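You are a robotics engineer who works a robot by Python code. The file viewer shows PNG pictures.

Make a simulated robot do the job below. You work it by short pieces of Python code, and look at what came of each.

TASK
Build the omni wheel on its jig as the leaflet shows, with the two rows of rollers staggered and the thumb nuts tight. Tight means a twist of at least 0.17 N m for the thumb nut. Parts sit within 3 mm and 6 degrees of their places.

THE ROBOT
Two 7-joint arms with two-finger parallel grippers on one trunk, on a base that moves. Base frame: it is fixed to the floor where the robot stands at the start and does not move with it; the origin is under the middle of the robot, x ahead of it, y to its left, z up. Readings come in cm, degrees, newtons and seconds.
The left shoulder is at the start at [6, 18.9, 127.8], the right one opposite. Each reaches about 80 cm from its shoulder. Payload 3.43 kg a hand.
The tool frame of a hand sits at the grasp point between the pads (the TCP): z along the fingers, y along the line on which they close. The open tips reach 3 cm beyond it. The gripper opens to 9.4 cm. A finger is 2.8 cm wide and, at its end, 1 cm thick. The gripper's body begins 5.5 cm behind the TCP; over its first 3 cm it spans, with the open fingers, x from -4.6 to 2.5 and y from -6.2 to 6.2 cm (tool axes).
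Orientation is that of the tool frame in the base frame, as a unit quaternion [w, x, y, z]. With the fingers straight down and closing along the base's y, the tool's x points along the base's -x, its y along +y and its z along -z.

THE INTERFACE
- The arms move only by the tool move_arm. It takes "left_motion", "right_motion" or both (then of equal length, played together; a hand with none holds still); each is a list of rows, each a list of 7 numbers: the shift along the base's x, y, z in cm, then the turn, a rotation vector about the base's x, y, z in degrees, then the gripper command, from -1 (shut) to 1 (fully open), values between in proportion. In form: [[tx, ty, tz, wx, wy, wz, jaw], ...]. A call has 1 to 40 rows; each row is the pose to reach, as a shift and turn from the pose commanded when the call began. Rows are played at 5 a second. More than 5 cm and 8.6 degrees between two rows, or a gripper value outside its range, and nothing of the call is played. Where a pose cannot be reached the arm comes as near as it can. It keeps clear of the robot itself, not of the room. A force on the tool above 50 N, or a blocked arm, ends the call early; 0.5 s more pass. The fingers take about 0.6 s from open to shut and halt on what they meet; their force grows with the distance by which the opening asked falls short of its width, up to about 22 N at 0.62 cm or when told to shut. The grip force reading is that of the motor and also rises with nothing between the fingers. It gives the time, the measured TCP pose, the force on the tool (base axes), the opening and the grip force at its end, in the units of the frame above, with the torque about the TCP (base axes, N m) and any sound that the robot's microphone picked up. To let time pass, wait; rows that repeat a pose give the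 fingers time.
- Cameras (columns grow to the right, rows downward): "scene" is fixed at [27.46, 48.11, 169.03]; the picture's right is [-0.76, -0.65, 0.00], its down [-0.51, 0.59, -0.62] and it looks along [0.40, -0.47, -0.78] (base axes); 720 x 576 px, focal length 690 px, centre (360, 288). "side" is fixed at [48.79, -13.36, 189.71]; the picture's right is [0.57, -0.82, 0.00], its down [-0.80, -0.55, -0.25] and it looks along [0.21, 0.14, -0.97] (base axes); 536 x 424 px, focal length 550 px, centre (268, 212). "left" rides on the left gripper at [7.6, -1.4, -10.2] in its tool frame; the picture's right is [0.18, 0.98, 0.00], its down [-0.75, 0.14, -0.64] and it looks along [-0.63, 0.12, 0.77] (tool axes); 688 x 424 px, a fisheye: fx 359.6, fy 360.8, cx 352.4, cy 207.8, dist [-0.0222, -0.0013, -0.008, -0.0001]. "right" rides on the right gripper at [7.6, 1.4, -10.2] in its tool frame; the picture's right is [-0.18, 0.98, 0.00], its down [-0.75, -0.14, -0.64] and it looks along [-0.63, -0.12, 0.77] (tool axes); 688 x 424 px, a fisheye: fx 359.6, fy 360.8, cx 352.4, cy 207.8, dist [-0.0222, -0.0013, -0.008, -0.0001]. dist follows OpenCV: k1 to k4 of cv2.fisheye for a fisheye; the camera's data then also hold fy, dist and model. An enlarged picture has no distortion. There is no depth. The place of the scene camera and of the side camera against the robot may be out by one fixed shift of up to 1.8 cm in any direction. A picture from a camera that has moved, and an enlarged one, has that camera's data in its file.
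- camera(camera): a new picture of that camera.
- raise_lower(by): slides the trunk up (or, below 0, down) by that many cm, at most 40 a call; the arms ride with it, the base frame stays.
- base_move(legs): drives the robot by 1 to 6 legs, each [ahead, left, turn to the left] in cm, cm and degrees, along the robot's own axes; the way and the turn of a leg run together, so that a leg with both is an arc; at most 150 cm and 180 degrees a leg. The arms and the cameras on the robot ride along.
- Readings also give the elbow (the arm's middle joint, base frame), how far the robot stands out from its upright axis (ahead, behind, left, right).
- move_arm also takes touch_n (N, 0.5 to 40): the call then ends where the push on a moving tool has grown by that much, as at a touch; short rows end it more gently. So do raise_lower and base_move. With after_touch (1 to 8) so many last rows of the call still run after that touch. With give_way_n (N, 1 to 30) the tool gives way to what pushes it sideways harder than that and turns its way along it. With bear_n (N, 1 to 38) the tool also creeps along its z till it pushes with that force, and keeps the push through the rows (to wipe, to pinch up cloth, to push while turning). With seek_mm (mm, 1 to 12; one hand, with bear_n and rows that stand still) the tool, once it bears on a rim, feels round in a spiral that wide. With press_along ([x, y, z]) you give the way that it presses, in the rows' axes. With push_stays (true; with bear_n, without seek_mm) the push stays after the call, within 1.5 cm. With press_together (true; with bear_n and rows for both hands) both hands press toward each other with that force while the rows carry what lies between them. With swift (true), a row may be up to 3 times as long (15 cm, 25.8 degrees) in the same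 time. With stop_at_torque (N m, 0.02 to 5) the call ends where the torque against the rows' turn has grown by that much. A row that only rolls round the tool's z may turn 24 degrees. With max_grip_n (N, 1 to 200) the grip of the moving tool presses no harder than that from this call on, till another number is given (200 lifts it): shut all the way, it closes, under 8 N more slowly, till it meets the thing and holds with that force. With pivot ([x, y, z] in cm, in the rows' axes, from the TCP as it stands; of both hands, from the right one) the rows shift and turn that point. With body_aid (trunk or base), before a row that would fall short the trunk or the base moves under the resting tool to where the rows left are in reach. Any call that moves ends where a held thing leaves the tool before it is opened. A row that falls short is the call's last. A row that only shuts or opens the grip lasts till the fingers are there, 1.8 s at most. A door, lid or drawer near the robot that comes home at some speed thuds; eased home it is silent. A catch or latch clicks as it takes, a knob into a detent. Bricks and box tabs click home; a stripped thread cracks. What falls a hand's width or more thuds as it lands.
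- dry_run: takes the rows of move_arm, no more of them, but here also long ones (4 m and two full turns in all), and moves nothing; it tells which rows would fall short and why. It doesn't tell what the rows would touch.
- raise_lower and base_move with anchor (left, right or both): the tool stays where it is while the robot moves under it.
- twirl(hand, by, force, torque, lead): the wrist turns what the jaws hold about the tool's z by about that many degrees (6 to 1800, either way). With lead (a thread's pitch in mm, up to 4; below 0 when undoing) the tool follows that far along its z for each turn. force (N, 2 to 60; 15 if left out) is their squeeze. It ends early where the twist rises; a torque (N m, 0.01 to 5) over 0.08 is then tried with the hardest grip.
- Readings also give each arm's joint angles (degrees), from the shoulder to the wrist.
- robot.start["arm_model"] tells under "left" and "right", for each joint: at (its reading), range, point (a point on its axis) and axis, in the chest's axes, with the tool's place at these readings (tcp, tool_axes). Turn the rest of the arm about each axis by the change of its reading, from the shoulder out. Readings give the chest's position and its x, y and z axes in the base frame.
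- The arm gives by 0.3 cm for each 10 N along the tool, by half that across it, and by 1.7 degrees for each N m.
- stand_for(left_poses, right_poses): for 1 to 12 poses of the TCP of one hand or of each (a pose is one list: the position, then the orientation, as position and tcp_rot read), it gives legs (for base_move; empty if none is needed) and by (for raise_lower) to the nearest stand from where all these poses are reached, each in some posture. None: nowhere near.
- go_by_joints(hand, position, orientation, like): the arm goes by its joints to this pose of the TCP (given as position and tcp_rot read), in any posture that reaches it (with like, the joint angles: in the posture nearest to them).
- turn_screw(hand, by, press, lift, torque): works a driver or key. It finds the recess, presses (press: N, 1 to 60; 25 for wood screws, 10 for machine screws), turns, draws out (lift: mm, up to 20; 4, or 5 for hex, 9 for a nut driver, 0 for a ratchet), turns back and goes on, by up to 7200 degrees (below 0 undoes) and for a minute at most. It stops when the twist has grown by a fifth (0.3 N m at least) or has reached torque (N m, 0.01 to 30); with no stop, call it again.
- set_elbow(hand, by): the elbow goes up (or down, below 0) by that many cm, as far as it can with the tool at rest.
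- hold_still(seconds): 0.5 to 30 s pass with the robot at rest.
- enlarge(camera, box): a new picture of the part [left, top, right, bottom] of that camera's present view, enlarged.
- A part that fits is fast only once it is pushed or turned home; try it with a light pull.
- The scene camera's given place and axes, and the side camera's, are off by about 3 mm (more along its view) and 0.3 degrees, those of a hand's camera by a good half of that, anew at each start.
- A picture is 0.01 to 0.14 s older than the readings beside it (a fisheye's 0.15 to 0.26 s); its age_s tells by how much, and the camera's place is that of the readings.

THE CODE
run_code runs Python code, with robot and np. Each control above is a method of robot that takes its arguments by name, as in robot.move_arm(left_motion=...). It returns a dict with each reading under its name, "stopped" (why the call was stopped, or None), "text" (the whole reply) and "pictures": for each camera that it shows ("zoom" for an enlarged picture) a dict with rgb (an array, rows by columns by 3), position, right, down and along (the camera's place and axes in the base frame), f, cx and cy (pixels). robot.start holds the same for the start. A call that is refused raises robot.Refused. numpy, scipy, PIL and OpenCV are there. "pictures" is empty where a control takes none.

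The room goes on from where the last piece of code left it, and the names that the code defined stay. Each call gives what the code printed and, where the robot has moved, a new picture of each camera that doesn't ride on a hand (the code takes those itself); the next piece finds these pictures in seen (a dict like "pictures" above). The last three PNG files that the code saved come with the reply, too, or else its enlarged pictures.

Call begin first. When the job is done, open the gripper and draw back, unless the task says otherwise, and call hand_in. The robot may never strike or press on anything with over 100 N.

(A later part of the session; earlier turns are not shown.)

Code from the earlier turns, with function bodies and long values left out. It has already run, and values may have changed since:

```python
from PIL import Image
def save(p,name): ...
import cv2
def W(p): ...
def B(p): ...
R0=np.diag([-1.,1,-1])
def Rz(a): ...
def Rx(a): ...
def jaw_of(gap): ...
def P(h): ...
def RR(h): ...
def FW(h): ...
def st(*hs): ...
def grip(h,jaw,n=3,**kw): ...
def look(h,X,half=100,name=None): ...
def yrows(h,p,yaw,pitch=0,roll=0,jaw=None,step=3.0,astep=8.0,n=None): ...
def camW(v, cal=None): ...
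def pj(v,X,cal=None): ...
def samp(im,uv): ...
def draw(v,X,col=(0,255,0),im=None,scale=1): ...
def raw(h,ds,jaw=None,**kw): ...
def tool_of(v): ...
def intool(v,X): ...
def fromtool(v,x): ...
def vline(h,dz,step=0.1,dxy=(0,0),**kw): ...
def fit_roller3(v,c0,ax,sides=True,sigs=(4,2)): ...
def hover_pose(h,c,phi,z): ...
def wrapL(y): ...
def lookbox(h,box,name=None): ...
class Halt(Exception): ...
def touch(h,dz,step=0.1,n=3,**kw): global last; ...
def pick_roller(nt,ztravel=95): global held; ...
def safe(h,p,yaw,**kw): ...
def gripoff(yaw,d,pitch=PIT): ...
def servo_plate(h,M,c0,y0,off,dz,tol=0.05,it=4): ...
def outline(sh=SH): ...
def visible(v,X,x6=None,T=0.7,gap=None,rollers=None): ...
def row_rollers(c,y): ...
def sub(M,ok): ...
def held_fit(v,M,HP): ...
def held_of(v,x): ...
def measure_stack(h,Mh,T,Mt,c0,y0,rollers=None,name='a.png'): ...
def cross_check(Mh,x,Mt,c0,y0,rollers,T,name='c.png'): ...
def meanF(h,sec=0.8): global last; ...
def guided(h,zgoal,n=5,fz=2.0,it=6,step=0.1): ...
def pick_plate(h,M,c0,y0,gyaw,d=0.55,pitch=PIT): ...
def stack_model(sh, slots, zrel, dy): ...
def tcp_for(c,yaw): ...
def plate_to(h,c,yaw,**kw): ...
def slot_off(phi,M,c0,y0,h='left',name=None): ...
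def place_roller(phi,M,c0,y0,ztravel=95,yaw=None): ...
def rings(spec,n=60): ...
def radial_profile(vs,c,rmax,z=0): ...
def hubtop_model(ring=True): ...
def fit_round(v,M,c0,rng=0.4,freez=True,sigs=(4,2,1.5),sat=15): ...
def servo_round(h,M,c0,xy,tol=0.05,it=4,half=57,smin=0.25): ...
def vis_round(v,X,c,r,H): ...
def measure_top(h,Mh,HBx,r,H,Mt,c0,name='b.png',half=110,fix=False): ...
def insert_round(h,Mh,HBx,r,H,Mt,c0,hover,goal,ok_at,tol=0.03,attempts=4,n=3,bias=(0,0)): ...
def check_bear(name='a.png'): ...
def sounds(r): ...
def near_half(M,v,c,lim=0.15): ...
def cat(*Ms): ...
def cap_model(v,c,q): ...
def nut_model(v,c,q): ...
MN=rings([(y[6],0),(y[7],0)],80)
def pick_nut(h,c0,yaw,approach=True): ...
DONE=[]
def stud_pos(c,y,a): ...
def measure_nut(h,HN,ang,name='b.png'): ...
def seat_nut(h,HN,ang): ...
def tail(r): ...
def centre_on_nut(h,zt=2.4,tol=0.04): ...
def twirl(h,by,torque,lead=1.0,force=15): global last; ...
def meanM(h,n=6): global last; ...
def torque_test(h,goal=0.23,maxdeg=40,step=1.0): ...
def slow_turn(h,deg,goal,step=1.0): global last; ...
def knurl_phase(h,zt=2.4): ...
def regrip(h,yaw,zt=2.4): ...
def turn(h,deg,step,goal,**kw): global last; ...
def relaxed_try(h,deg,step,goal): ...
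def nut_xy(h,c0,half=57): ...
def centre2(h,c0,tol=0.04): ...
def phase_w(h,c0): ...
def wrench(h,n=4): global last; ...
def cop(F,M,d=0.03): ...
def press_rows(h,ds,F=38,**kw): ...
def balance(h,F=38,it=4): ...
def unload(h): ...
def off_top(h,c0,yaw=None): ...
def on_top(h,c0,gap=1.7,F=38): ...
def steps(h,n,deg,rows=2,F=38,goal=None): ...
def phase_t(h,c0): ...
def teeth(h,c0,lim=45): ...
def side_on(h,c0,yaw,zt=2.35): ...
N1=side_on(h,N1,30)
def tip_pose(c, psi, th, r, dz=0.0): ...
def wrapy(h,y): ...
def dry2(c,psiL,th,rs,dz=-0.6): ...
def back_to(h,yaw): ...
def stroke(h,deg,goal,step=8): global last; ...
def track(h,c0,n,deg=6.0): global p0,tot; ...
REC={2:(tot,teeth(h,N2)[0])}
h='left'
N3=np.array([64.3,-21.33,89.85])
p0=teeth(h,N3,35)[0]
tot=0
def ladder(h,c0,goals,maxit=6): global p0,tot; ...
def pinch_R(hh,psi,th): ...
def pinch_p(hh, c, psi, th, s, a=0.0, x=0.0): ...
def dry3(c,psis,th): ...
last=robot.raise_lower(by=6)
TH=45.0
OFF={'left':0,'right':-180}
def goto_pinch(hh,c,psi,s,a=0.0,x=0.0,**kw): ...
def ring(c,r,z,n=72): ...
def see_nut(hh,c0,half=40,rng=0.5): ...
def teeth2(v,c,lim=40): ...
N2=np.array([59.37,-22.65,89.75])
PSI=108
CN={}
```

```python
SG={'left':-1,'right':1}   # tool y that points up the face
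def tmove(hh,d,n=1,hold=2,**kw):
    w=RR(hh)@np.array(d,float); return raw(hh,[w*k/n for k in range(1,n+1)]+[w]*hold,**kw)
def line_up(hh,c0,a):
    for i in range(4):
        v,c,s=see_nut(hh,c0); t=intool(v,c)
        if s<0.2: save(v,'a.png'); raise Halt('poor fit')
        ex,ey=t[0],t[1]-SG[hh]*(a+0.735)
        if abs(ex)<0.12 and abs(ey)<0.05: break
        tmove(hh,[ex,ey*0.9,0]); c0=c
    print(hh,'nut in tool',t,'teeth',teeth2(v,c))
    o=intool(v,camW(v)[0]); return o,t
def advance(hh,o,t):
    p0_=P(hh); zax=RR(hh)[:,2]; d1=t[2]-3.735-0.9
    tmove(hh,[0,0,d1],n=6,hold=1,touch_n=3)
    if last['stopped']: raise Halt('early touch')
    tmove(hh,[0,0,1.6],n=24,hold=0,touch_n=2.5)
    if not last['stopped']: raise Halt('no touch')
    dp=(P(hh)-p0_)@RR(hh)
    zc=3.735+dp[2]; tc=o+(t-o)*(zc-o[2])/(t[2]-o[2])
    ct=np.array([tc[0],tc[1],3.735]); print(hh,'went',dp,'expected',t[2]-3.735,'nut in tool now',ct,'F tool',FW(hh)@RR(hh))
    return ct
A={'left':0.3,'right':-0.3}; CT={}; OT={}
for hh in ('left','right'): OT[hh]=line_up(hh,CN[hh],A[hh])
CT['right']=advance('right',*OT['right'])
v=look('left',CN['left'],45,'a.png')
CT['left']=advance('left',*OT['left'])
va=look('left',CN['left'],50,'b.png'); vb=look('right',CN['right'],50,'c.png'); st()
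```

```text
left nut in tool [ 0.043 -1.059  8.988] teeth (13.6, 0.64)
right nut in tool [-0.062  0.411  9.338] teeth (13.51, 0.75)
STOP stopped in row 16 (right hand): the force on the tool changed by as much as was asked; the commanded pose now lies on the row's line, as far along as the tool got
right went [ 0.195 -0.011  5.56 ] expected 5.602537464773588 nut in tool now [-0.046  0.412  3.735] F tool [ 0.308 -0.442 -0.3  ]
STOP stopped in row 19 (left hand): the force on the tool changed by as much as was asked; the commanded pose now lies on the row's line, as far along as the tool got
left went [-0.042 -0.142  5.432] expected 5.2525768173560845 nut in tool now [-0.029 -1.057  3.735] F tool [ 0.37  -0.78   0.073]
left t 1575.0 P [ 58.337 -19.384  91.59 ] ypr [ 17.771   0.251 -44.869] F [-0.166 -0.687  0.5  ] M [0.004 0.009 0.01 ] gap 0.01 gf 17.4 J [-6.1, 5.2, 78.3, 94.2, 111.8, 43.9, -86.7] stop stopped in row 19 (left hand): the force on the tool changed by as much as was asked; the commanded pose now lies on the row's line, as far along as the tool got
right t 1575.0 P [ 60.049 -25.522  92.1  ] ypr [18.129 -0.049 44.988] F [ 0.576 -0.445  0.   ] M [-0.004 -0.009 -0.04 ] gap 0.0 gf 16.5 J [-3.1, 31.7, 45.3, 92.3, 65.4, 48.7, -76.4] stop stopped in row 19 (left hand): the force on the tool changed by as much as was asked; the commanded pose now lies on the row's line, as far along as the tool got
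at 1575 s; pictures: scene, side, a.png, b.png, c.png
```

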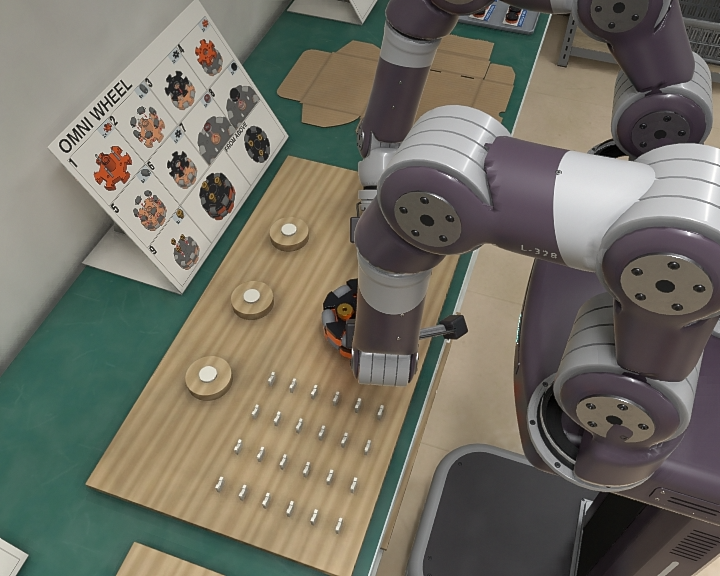

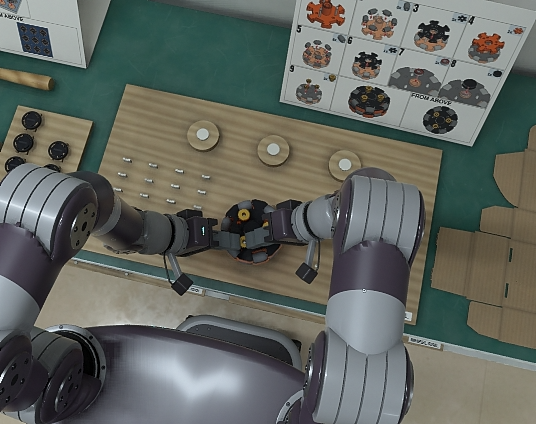

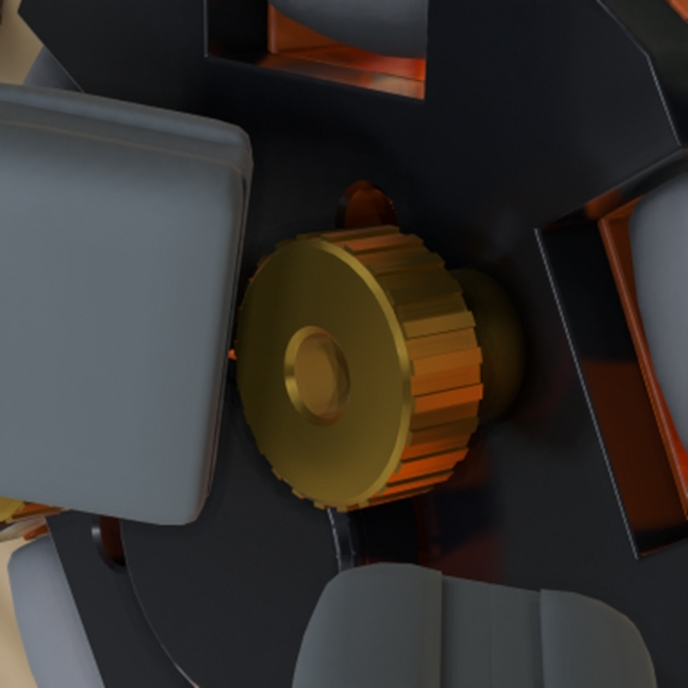

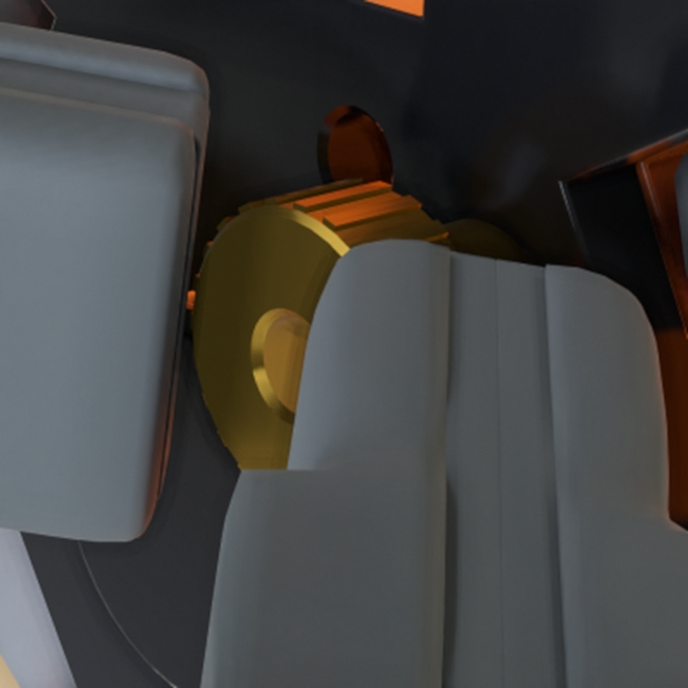

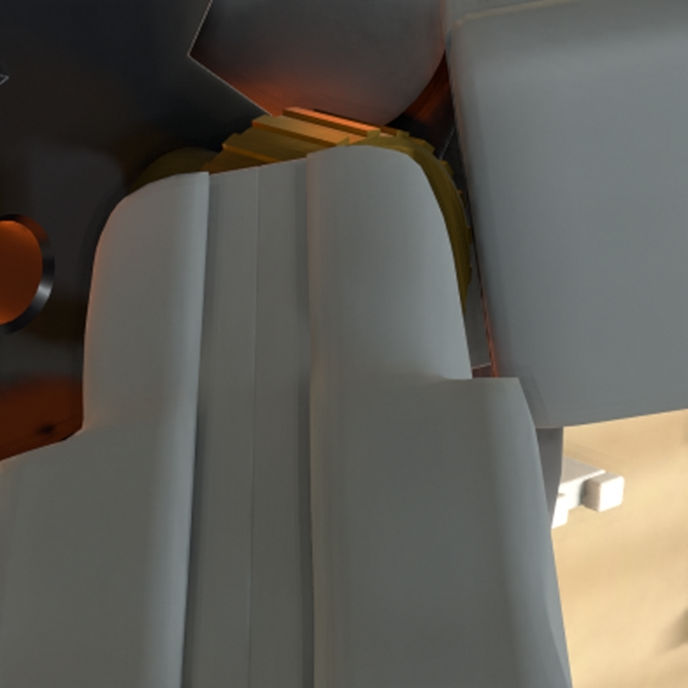

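```python
HS=('left','right')
def both(d,rot=0.0,n=2,hold=1,**kw):
    global last
    M={}
    for hh in HS:
        R=RR(hh); q=R@(CO[hh]-CT[hh]); w=R@np.array(d[hh],float); rows=[]
        for k in range(1,n+1):
            s=k/n; sh=Rz(rot*s)@(q+w*s)-q
            rows.append([float(x) for x in B(sh)]+[0.0,0.0,float(rot*s),-1.0])
        M[hh+'_motion']=rows+[rows[-1]]*hold
    last=robot.move_arm(**M,**kw)
    if last['stopped']: print('STOP',last['stopped']); raise Halt('stopped')
    for hh in HS: CO[hh]=CO[hh]+np.array(d[hh],float)
def feel(n=2):
    global last
    F={hh:[] for hh in HS};M={hh:[] for hh in HS}
    for i in range(n):
        last=robot.hold_still(seconds=0.5)
        for hh in HS: F[hh].append(W(last[hh+'_mean force']));M[hh].append(W(last[hh+'_moment']))
    return {hh:np.mean(F[hh],0) for hh in HS},{hh:np.mean(M[hh],0) for hh in HS}
def report(F,M,tag=''):
    T=0;s=tag
    for hh in HS:
        R=RR(hh);f=F[hh]@R;m=M[hh]@R;N=max(-f[2],1)
        x=(m[1]-0.03*f[0])/N*100; y=-(m[0]+0.03*f[1])/N*100
        T+=M[hh][2]+np.cross(-R@CT[hh]/100,F[hh])[2]
        s+=' | %s N %.1f fx %.1f fy %.1f at x %.2f a %.2f gap %.2f'%(hh[0],-f[2],f[0],f[1],x,SG[hh]*y,last[hh+'_finger_gap'])
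    print(s,'| T %.3f'%T,'net',np.round((F['left']+F['right'])[:2],1),sounds(last)); return T
def corr(F,N,gz=0.8,gy=0.7,lim=0.3):
    d={};net=(F['left']+F['right'])*[1,1,0]
    for hh in HS:
        R=RR(hh);f=F[hh]@R
        d[hh]=np.array([np.clip(0.5*0.015*0.6*(net@R[:,0]),-0.05,0.05),np.clip(gy*0.015*f[1],-0.08,0.08),np.clip(gz*0.03*(N+f[2]),-lim,lim)])
    return d
CO={hh:np.zeros(3) for hh in HS}
F,M=feel(1)
for N in (8,16,22,26,26):
    both(corr(F,N)); F,M=feel(2); report(F,M,'N%d'%N)
print(CO); va=look('left',CN['left'],40,'a.png')
```

```text
N8 | l N 4.8 fx -0.1 fy 0.9 at x 0.18 a 0.60 gap 0.01 | r N 3.5 fx 0.5 fy -0.3 at x -0.31 a -0.99 gap 0.00 | T -0.002 net [-0.8  1.2] []
N16 | l N 13.4 fx -1.4 fy 0.8 at x 0.14 a 0.38 gap 0.01 | r N 11.7 fx 1.2 fy -0.7 at x -0.36 a -0.39 gap 0.00 | T -0.057 net [-0.2  1.4] []
N22 | l N 19.9 fx -2.0 fy 0.1 at x 0.06 a 0.32 gap 0.01 | r N 19.4 fx 1.6 fy -0.5 at x -0.17 a -0.31 gap 0.00 | T -0.037 net [0.3 0.2] []
N26 | l N 24.3 fx -2.7 fy 0.7 at x -0.01 a 0.36 gap 0.01 | r N 22.9 fx 2.0 fy -1.6 at x -0.18 a -0.26 gap 0.00 | T -0.038 net [0.4 0.6] []
N26 | l N 23.7 fx -2.4 fy 0.5 at x 0.01 a 0.36 gap 0.01 | r N 24.9 fx 2.2 fy 0.5 at x -0.24 a -0.34 gap 0.00 | T -0.037 net [ 0.1 -0. ] []
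{'left': array([-0.001,  0.03 ,  0.844]), 'right': array([-0.001, -0.025,  0.967])}
at 1584 s; pictures: scene, side, a.png
```

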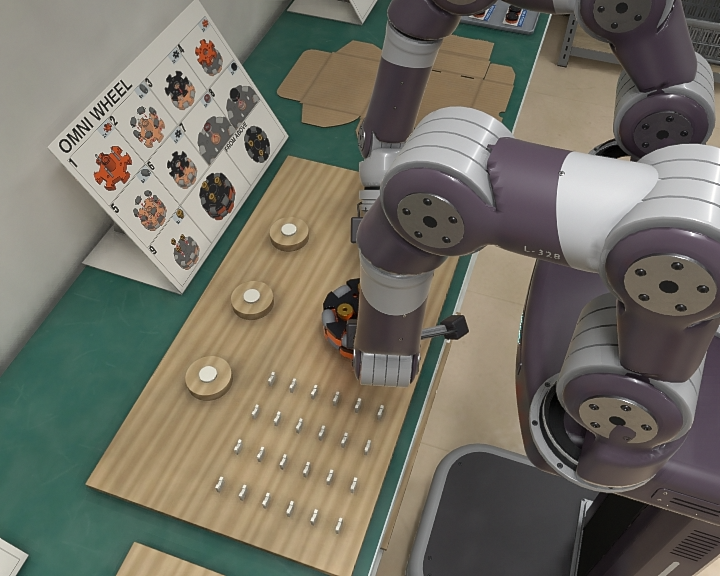

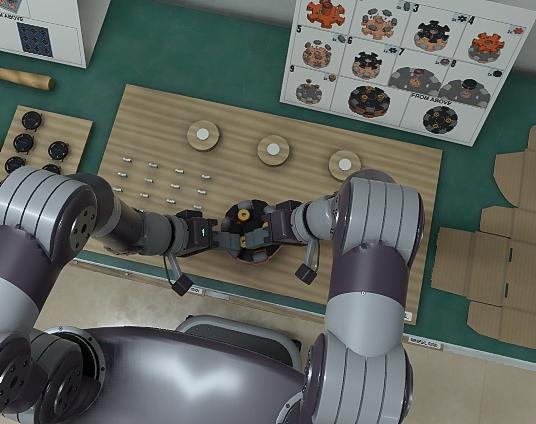

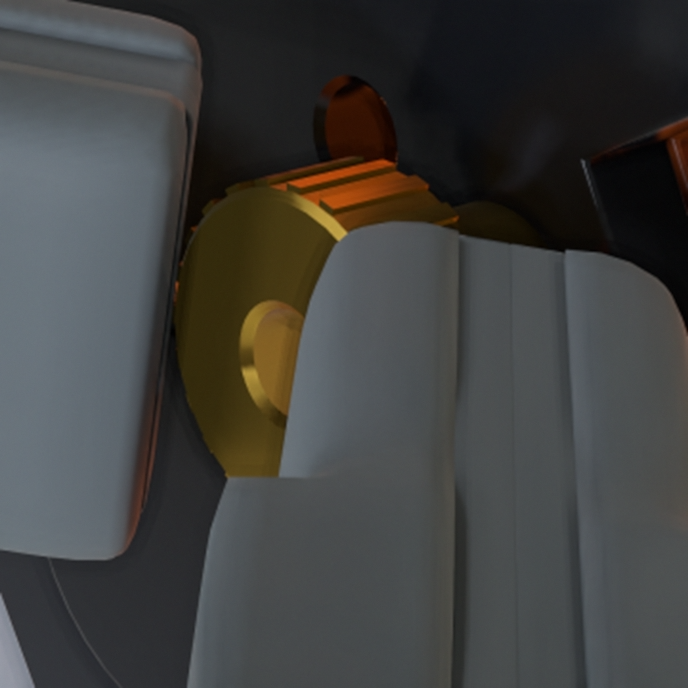

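```python
def crop(hh):
    v=look(hh,P(hh)+RR(hh)@CT[hh],40)
    c=fromtool(v,CT[hh]);u=pj(v,c)[0].astype(int)
    im=np.pad(v['rgb'],((300,300),(300,300),(0,0)))
    return im[u[1]+300-250:u[1]+300-20,u[0]+300-170:u[0]+300+230]
def spin(n,deg,N,lead=0.0,Tmax=0.25,cam='left'):
    global F,M,ROT
    for i in range(n):
        d=corr(F,N,gz=0.6)
        d['left'][0]-=lead;d['right'][0]+=lead
        both(d,-deg,n=2,hold=0);ROT+=deg
        Fi={hh:FW(hh) for hh in HS};Mi={hh:W(last[hh+'_moment']) for hh in HS}
        Ti=sum(Mi[hh][2]+np.cross(-RR(hh)@CT[hh]/100,Fi[hh])[2] for hh in HS)
        F,M=feel(2);T=report(F,M,'rot %.0f Ti %.2f'%(ROT,Ti));STRIP.append(crop(cam))
        if T>Tmax or max(np.linalg.norm(F[hh]) for hh in HS)>42: break
def strip(name='a.png',cols=3):
    S=STRIP+[np.zeros_like(STRIP[0])]*(-len(STRIP)%cols)
    Image.fromarray(np.vstack([np.hstack(S[i:i+cols]) for i in range(0,len(S),cols)])).save(name)
ROT=0;STRIP=[crop('left')]
spin(5,3,27,lead=0.03)
strip()
```

```text
rot 3 Ti 0.21 | l N 28.6 fx 0.5 fy -0.2 at x -0.07 a 0.49 gap 0.01 | r N 27.1 fx -0.5 fy -2.4 at x -0.12 a -0.31 gap 0.00 | T 0.110 net [ 0.  -0.7] []
rot 6 Ti 0.08 | l N 27.1 fx 1.3 fy -0.3 at x -0.12 a 0.26 gap 0.01 | r N 25.1 fx -1.6 fy -0.2 at x 0.03 a -0.36 gap 0.00 | T 0.170 net [-0.1  1.2] []
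rot 9 Ti 0.16 | l N 27.5 fx 2.2 fy -0.3 at x -0.13 a 0.38 gap 0.01 | r N 28.7 fx -2.6 fy -0.1 at x -0.02 a -0.38 gap 0.00 | T 0.170 net [ 0.4 -1.1] []
rot 12 Ti 0.18 | l N 24.9 fx 3.4 fy 1.7 at x -0.21 a 0.41 gap 0.01 | r N 26.9 fx -2.8 fy 1.5 at x -0.12 a -0.23 gap 0.00 | T 0.172 net [-1.   0.8] []
rot 15 Ti 0.16 | l N 27.5 fx 5.1 fy -1.0 at x -0.21 a 0.42 gap 0.01 | r N 26.1 fx -4.6 fy -2.5 at x 0.02 a -0.33 gap 0.00 | T 0.208 net [-0.6 -1.3] []
at 1593 s; pictures: scene, side, a.png
```

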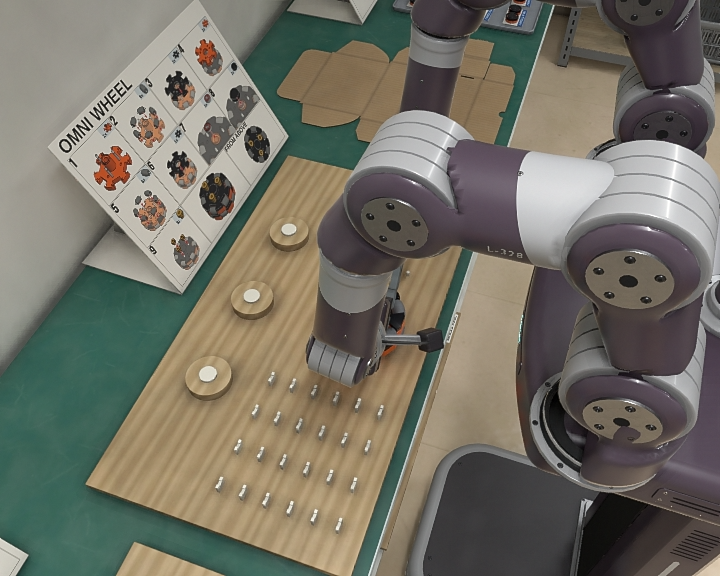

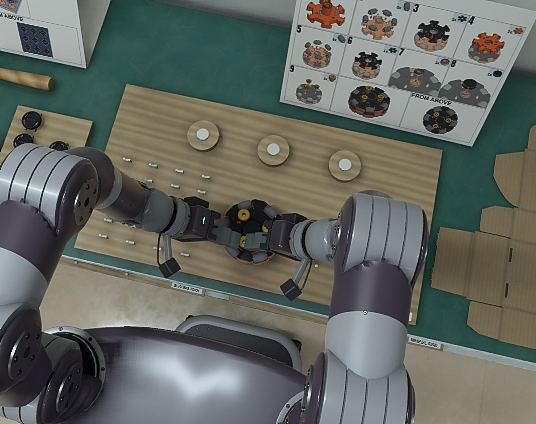

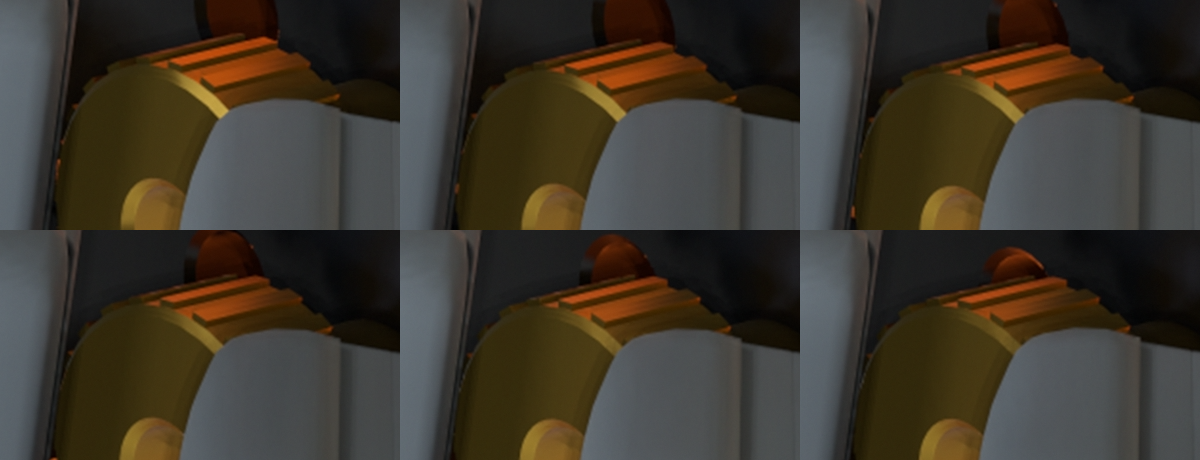

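```python
STRIP=[STRIP[-1]]
spin(8,3,27,lead=0.0,Tmax=0.26)
strip(); st()
```

```text
rot 18 Ti 0.25 | l N 27.5 fx 5.0 fy -0.2 at x -0.32 a 0.42 gap 0.01 | r N 28.3 fx -5.2 fy 0.4 at x 0.01 a -0.30 gap 0.00 | T 0.232 net [-0.  -0.4] []
rot 21 Ti 0.21 | l N 27.3 fx 5.2 fy -0.2 at x -0.37 a 0.29 gap 0.01 | r N 26.0 fx -6.9 fy -2.2 at x 0.01 a -0.26 gap 0.00 | T 0.238 net [ 1.3 -0.8] []
rot 24 Ti 0.21 | l N 28.9 fx 7.2 fy 1.9 at x -0.24 a 0.25 gap 0.01 | r N 29.6 fx -6.0 fy -0.6 at x -0.03 a -0.29 gap 0.00 | T 0.165 net [-1.5  0.6] []
rot 27 Ti 0.29 | l N 26.3 fx 7.2 fy -0.8 at x -0.36 a 0.39 gap 0.01 | r N 24.7 fx -6.9 fy -0.6 at x 0.09 a -0.36 gap 0.00 | T 0.259 net [-0.6  0.2] []
rot 30 Ti 0.24 | l N 26.8 fx 6.2 fy -0.0 at x -0.18 a 0.31 gap 0.01 | r N 27.3 fx -6.8 fy 2.1 at x -0.07 a -0.35 gap 0.00 | T 0.234 net [0.7 1. ] []
rot 33 Ti 0.28 | l N 24.5 fx 7.8 fy 3.0 at x -0.30 a 0.37 gap 0.01 | r N 26.3 fx -6.4 fy -1.3 at x -0.06 a -0.31 gap 0.00 | T 0.210 net [-1.5  0.2] []
rot 36 Ti 0.24 | l N 27.8 fx 7.6 fy 2.3 at x -0.31 a 0.40 gap 0.01 | r N 28.0 fx -9.1 fy -2.5 at x 0.14 a -0.28 gap 0.00 | T 0.325 net [ 1.1 -0.8] []
left t 1604.9 P [ 60.294 -19.28   91.56 ] ypr [-18.084   0.243 -44.553] F [-0.429 21.911 17.7  ] M [ 0.009  0.104 -0.11 ] gap 0.01 gf 17.7 J [-4.1, 26.4, 57.0, 82.1, 63.1, 49.8, -71.0] stop None
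right t 1604.9 P [ 58.472 -25.346  92.1  ] ypr [-18.321  -0.525  44.801] F [  1.323 -23.451  18.5  ] M [-0.219 -0.171 -0.08 ] gap 0.0 gf 16.5 J [-5.1, 12.9, 66.9, 102.1, 115.6, 45.6, -93.3] stop None
at 1605 s; pictures: scene, side, a.png
```

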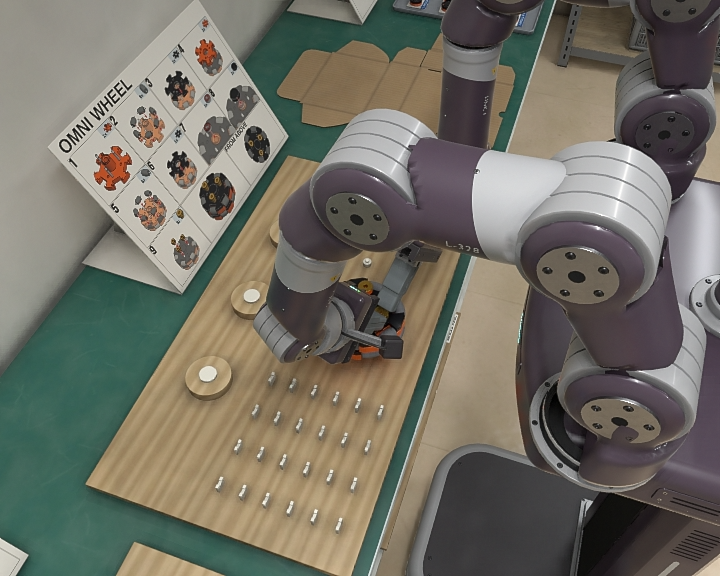

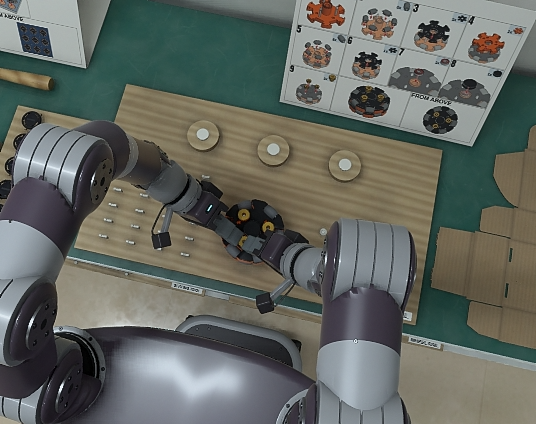

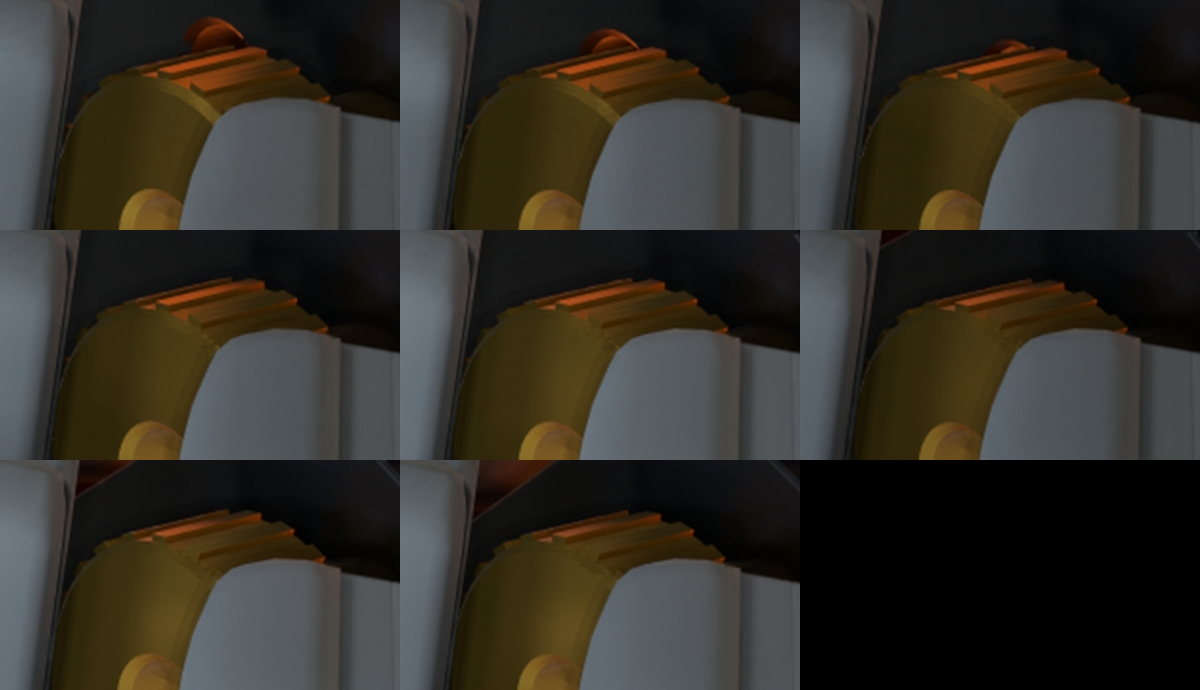

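```python
def release():
    global F,M
    for N in (19,11,4):
        d=corr(F,N,gz=1.0,gy=0.3)
        for hh in HS:
            fx=(F[hh]@RR(hh))[0]; d[hh][0]=np.clip(fx*0.015*0.35,-0.05,0.05)
        both(d); F,M=feel(1); report(F,M,'ease')
    both({hh:[0,0,-0.6] for hh in HS},n=2,hold=0)
    both({hh:[0,0,-5.0] for hh in HS},n=4,hold=2)
release()
for hh,nm_ in (('left','a.png'),('right','b.png')):
    v,c,s=see_nut(hh,CN[hh]); print(hh,c,round(s,2),'teeth',teeth2(v,c)); save(look(hh,np.array([62.2,-23.4,88.5]),110),nm_)
```

```text
ease | l N 20.6 fx 7.1 fy 2.8 at x -0.22 a 0.38 gap 0.01 | r N 21.4 fx -7.5 fy 0.1 at x 0.24 a -0.34 gap 0.00 | T 0.241 net [0.8 1.2] []
ease | l N 11.9 fx 5.2 fy 1.6 at x 0.17 a 0.50 gap 0.01 | r N 12.7 fx -5.7 fy 1.3 at x 0.07 a -0.35 gap 0.00 | T 0.084 net [0.9 1.1] []
ease | l N 5.8 fx 1.7 fy -1.2 at x -0.86 a 0.10 gap 0.01 | r N 3.9 fx -1.7 fy 0.5 at x -0.51 a -0.28 gap 0.00 | T 0.068 net [0.3 0.8] []
left [ 59.354 -22.291  89.75 ] 0.37 teeth (13.44, 0.66)
right [ 59.431 -22.845  89.75 ] 0.49 teeth (13.07, 0.74)
at 1611 s; pictures: scene, side, a.png, b.png
```

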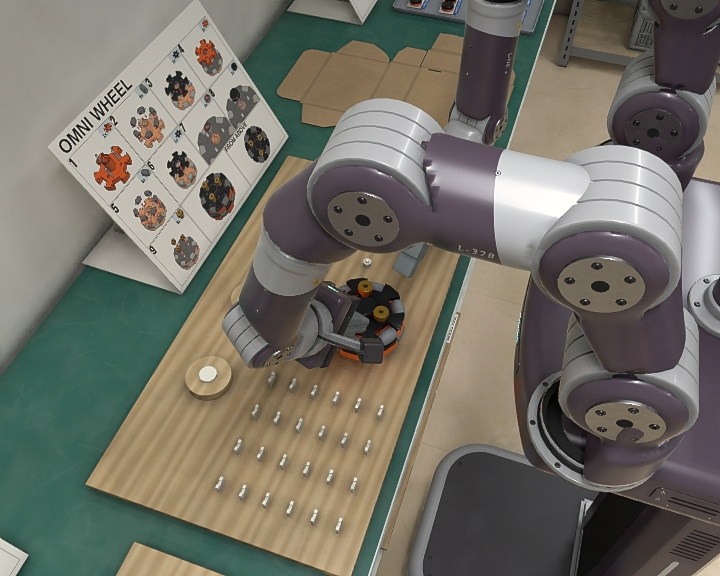

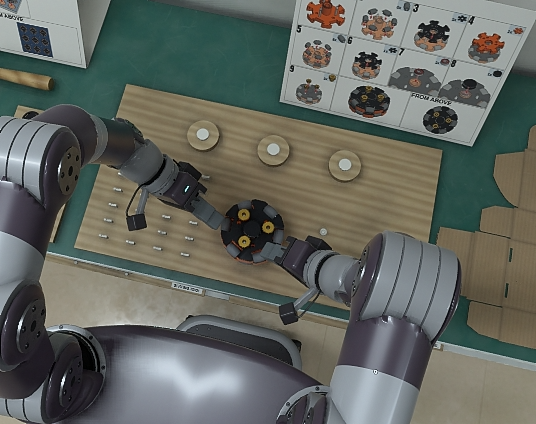

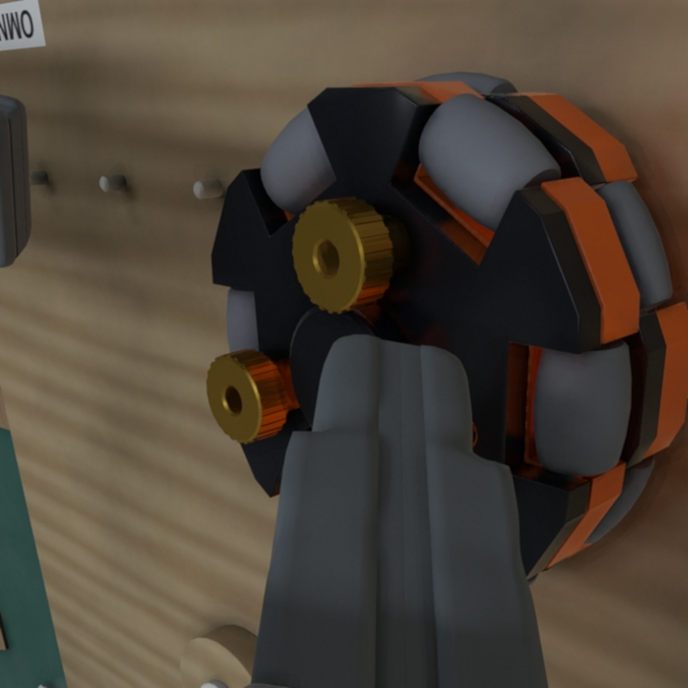

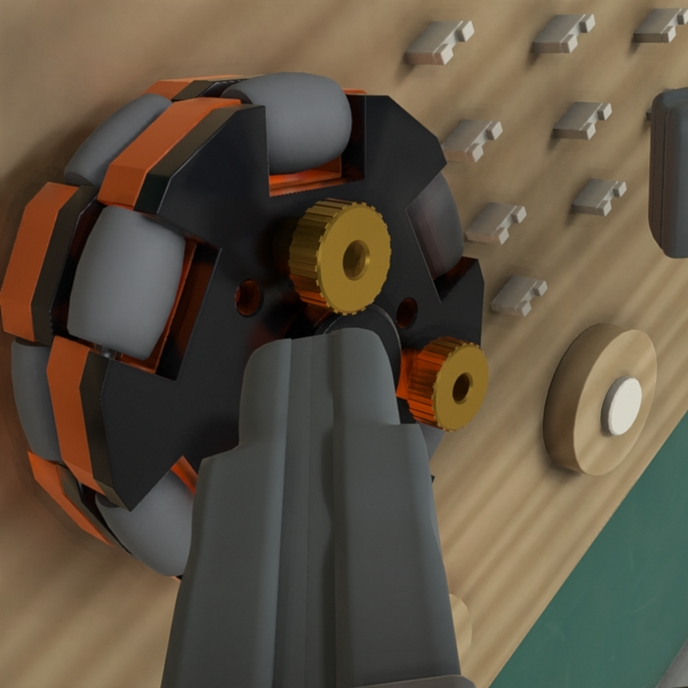

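```python
def setup(c0,psi,A):
    global CO,F,M,ROT,STRIP
    for hh in HS:
        goto_pinch(hh,c0,psi,6.5,A[hh],hold=0)
    for hh in HS:
        goto_pinch(hh,c0,psi,5.5,A[hh],hold=2,step=1.5)
    for hh in HS:
        v,c,s=see_nut(hh,c0,rng=0.7); CN[hh]=c
        OT[hh]=line_up(hh,c,A[hh])
    for hh in (('right','left') if A['right']<0 else ('left','right')): CT[hh]=advance(hh,*OT[hh])
    CO={hh:np.zeros(3) for hh in HS}
    F,M=feel(1)
    for N in (8,16,22,27,27):
        both(corr(F,N)); F,M=feel(2); report(F,M,'N%d'%N)
    ROT=0
N3=np.array([64.35,-21.33,89.75])
setup(N3,105,{'left':0.3,'right':-0.3})
va=look('left',CN['left'],40,'a.png'); vb=look('right',CN['right'],40,'b.png')
```

```text
left nut in tool [-0.019 -1.053  9.051] teeth (11.4, 0.62)
right nut in tool [0.03  0.427 9.147] teeth (11.2, 0.8)
STOP stopped in row 18 (right hand): the force on the tool changed by as much as was asked; the commanded pose now lies on the row's line, as far along as the tool got
right went [-0.057  0.151  5.504] expected 5.4118361844464005 nut in tool now [-0.006  0.423  3.735] F tool [ 0.257 -0.483 -0.481]
STOP stopped in row 17 (left hand): the force on the tool changed by as much as was asked; the commanded pose now lies on the row's line, as far along as the tool got
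left went [ 0.13  -0.045  5.421] expected 5.315623678352146 nut in tool now [-0.062 -1.052  3.735] F tool [ 1.148  1.04  -0.335]
N8 | l N 4.5 fx 0.6 fy -3.3 at x 0.03 a -0.06 gap 0.01 | r N 2.9 fx -0.6 fy 0.6 at x 0.10 a -0.40 gap 0.00 | T -0.005 net [ 0.1 -0.7] []
N16 | l N 13.1 fx 0.5 fy 1.0 at x -0.10 a 0.48 gap 0.01 | r N 11.6 fx 0.3 fy -0.6 at x -0.00 a -0.38 gap 0.00 | T -0.014 net [-1.2  1.1] []
N22 | l N 19.4 fx 0.8 fy 0.1 at x -0.12 a 0.31 gap 0.01 | r N 18.3 fx -0.1 fy -1.1 at x 0.06 a -0.39 gap 0.00 | T -0.009 net [-0.9 -0.1] []
N27 | l N 23.1 fx -1.5 fy 1.3 at x -0.22 a 0.31 gap 0.01 | r N 24.2 fx 0.6 fy 0.5 at x -0.01 a -0.44 gap 0.00 | T -0.019 net [0.4 0.8] []
N27 | l N 27.0 fx -1.3 fy 1.7 at x -0.23 a 0.25 gap 0.01 | r N 25.7 fx 0.3 fy -3.0 at x 0.06 a -0.37 gap 0.00 | T 0.021 net [0.4 0.3] []
at 1638 s; pictures: scene, side, a.png, b.png
```

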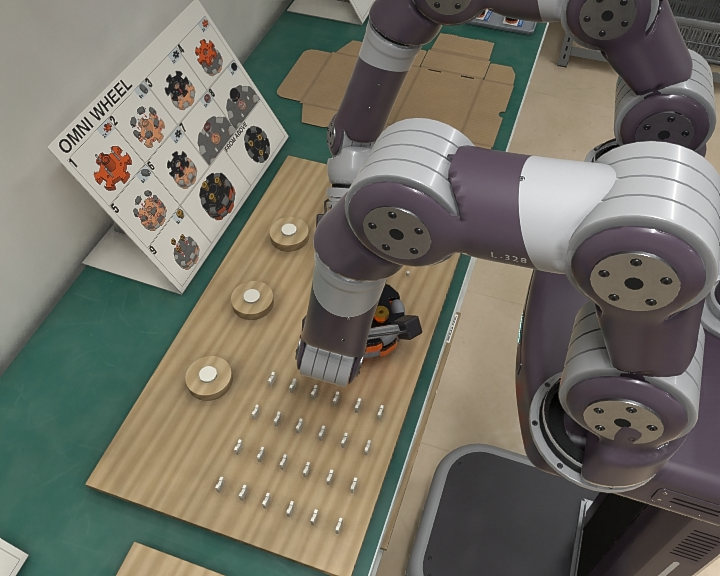

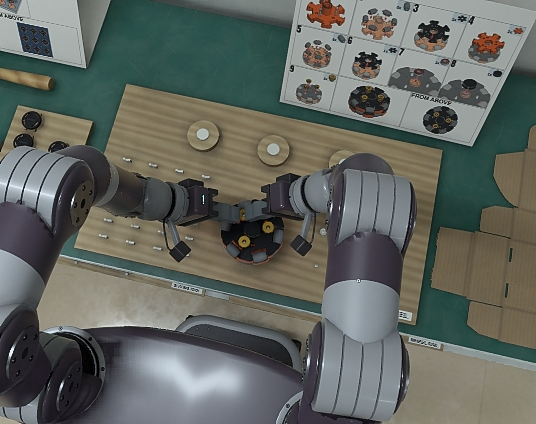

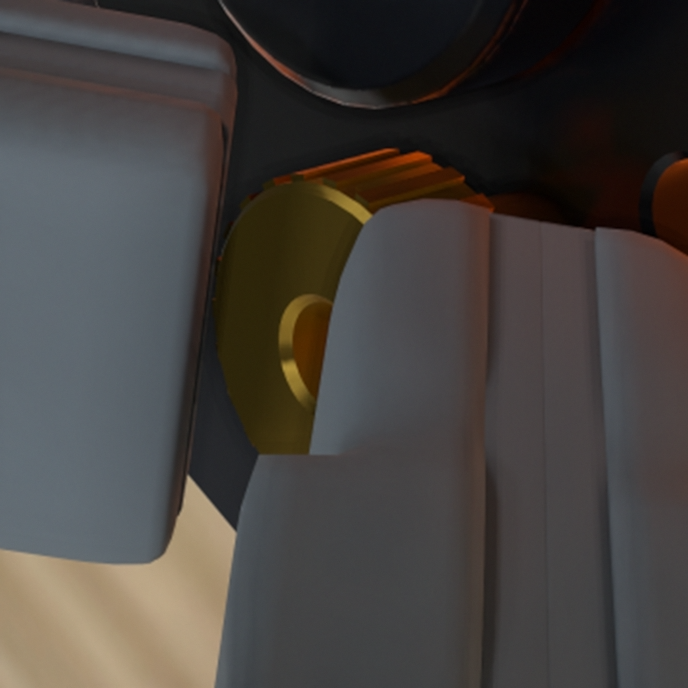

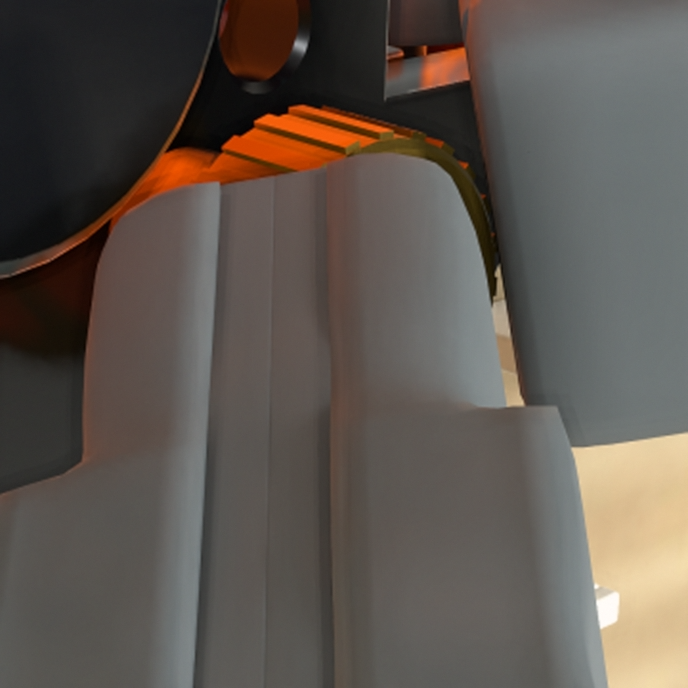

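```python
STRIP=[crop('left')]
spin(4,3,27,lead=0.03,Tmax=0.28)
spin(5,3,27,lead=0.0,Tmax=0.28)
strip()
```

```text
rot 3 Ti 0.23 | l N 27.0 fx 1.2 fy 0.8 at x -0.20 a 0.27 gap 0.01 | r N 27.4 fx -1.0 fy -0.7 at x -0.01 a -0.44 gap 0.00 | T 0.185 net [-0.7 -0.3] []
rot 6 Ti 0.22 | l N 26.9 fx 2.0 fy 1.6 at x -0.14 a 0.28 gap 0.01 | r N 27.6 fx -2.7 fy -1.0 at x 0.14 a -0.47 gap 0.00 | T 0.200 net [0.2 0.1] []
rot 9 Ti 0.32 | l N 26.6 fx 3.3 fy 0.1 at x -0.18 a 0.22 gap 0.01 | r N 26.6 fx -5.4 fy -0.3 at x 0.05 a -0.46 gap 0.00 | T 0.267 net [1.7 0.2] []
rot 12 Ti 0.29 | l N 26.6 fx 6.4 fy 0.1 at x -0.18 a 0.31 gap 0.01 | r N 26.2 fx -6.6 fy -0.9 at x 0.09 a -0.52 gap 0.00 | T 0.241 net [-0.2 -0.1] []
rot 15 Ti 0.27 | l N 29.2 fx 5.9 fy -1.6 at x -0.29 a 0.27 gap 0.01 | r N 27.0 fx -5.8 fy -0.9 at x 0.11 a -0.46 gap 0.00 | T 0.301 net [-0.6 -0.1] []
at 1646 s; pictures: scene, side, a.png
```

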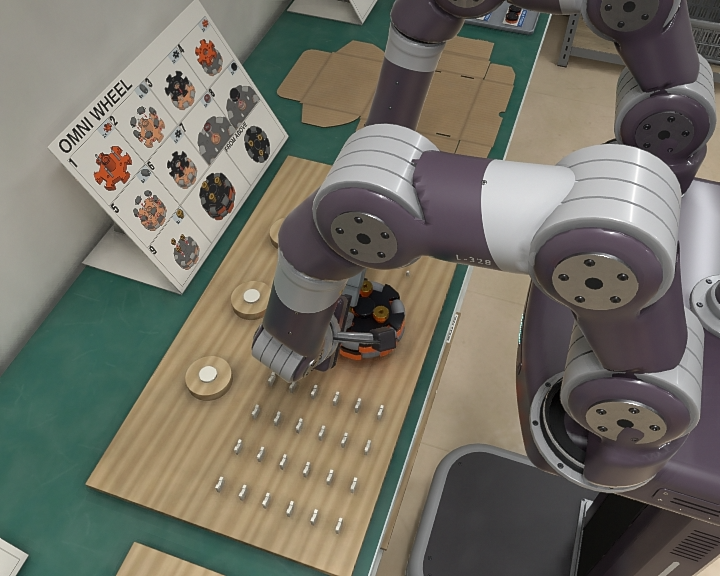

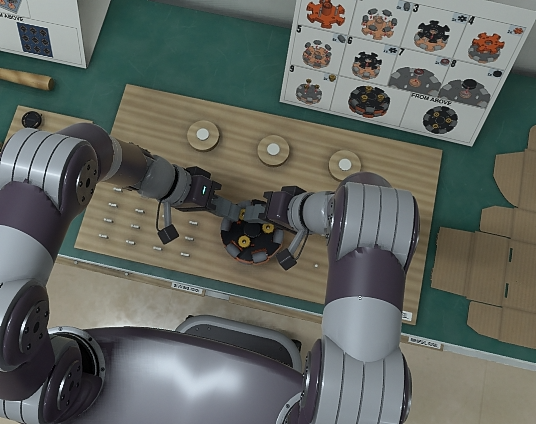

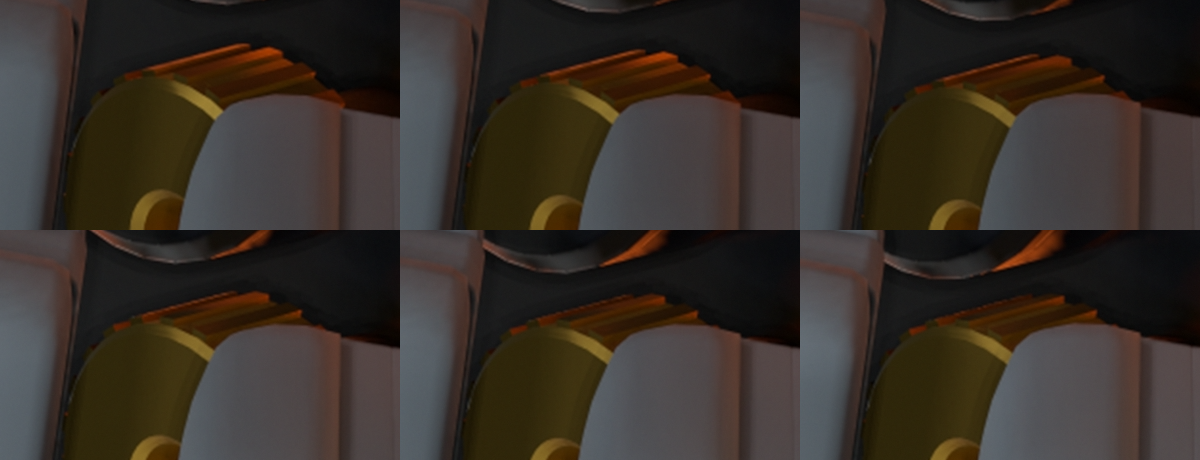

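```python
STRIP=[STRIP[-1]]
spin(3,3,27,lead=0.0,Tmax=0.34)
strip('c.png',2)
release()
for hh,nm_ in (('left','a.png'),('right','b.png')):
    v,c,s=see_nut(hh,CN[hh]); print(hh,c,round(s,2),'teeth',teeth2(v,c)); save(look(hh,np.array([62.2,-23.4,88.5]),110),nm_)
```

```text
rot 18 Ti 0.25 | l N 28.1 fx 6.8 fy 2.6 at x -0.19 a 0.35 gap 0.01 | r N 27.0 fx -7.0 fy -1.7 at x -0.05 a -0.43 gap 0.00 | T 0.245 net [-0.2  1.7] []
rot 21 Ti 0.27 | l N 25.9 fx 7.2 fy 0.7 at x -0.22 a 0.34 gap 0.01 | r N 26.4 fx -7.1 fy -0.8 at x 0.10 a -0.37 gap 0.00 | T 0.313 net [-0.6 -0.1] []
rot 24 Ti 0.23 | l N 26.1 fx 7.9 fy 0.5 at x -0.20 a 0.31 gap 0.01 | r N 26.0 fx -8.1 fy -0.2 at x 0.03 a -0.40 gap 0.00 | T 0.307 net [-0.3  0.3] []
ease | l N 21.0 fx 7.2 fy 0.1 at x -0.32 a 0.18 gap 0.01 | r N 21.5 fx -6.6 fy 2.2 at x 0.13 a -0.23 gap 0.00 | T 0.254 net [-0.8  1.5] []
ease | l N 13.5 fx 7.2 fy -1.0 at x -0.16 a 0.27 gap 0.01 | r N 13.1 fx -7.1 fy 1.5 at x 0.07 a -0.60 gap 0.00 | T 0.195 net [-0.2  0.6] []
ease | l N 4.3 fx 2.8 fy -0.8 at x 0.28 a -0.12 gap 0.01 | r N 6.4 fx -3.5 fy 2.2 at x 0.03 a -0.29 gap 0.00 | T 0.114 net [ 0.5 -0.6] []
left [ 64.272 -21.111  89.75 ] 0.41 teeth (12.66, 0.63)
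right [ 64.22  -21.539  89.75 ] 0.46 teeth (12.57, 0.63)
at 1657 s; pictures: scene, side, c.png, a.png, b.png
```

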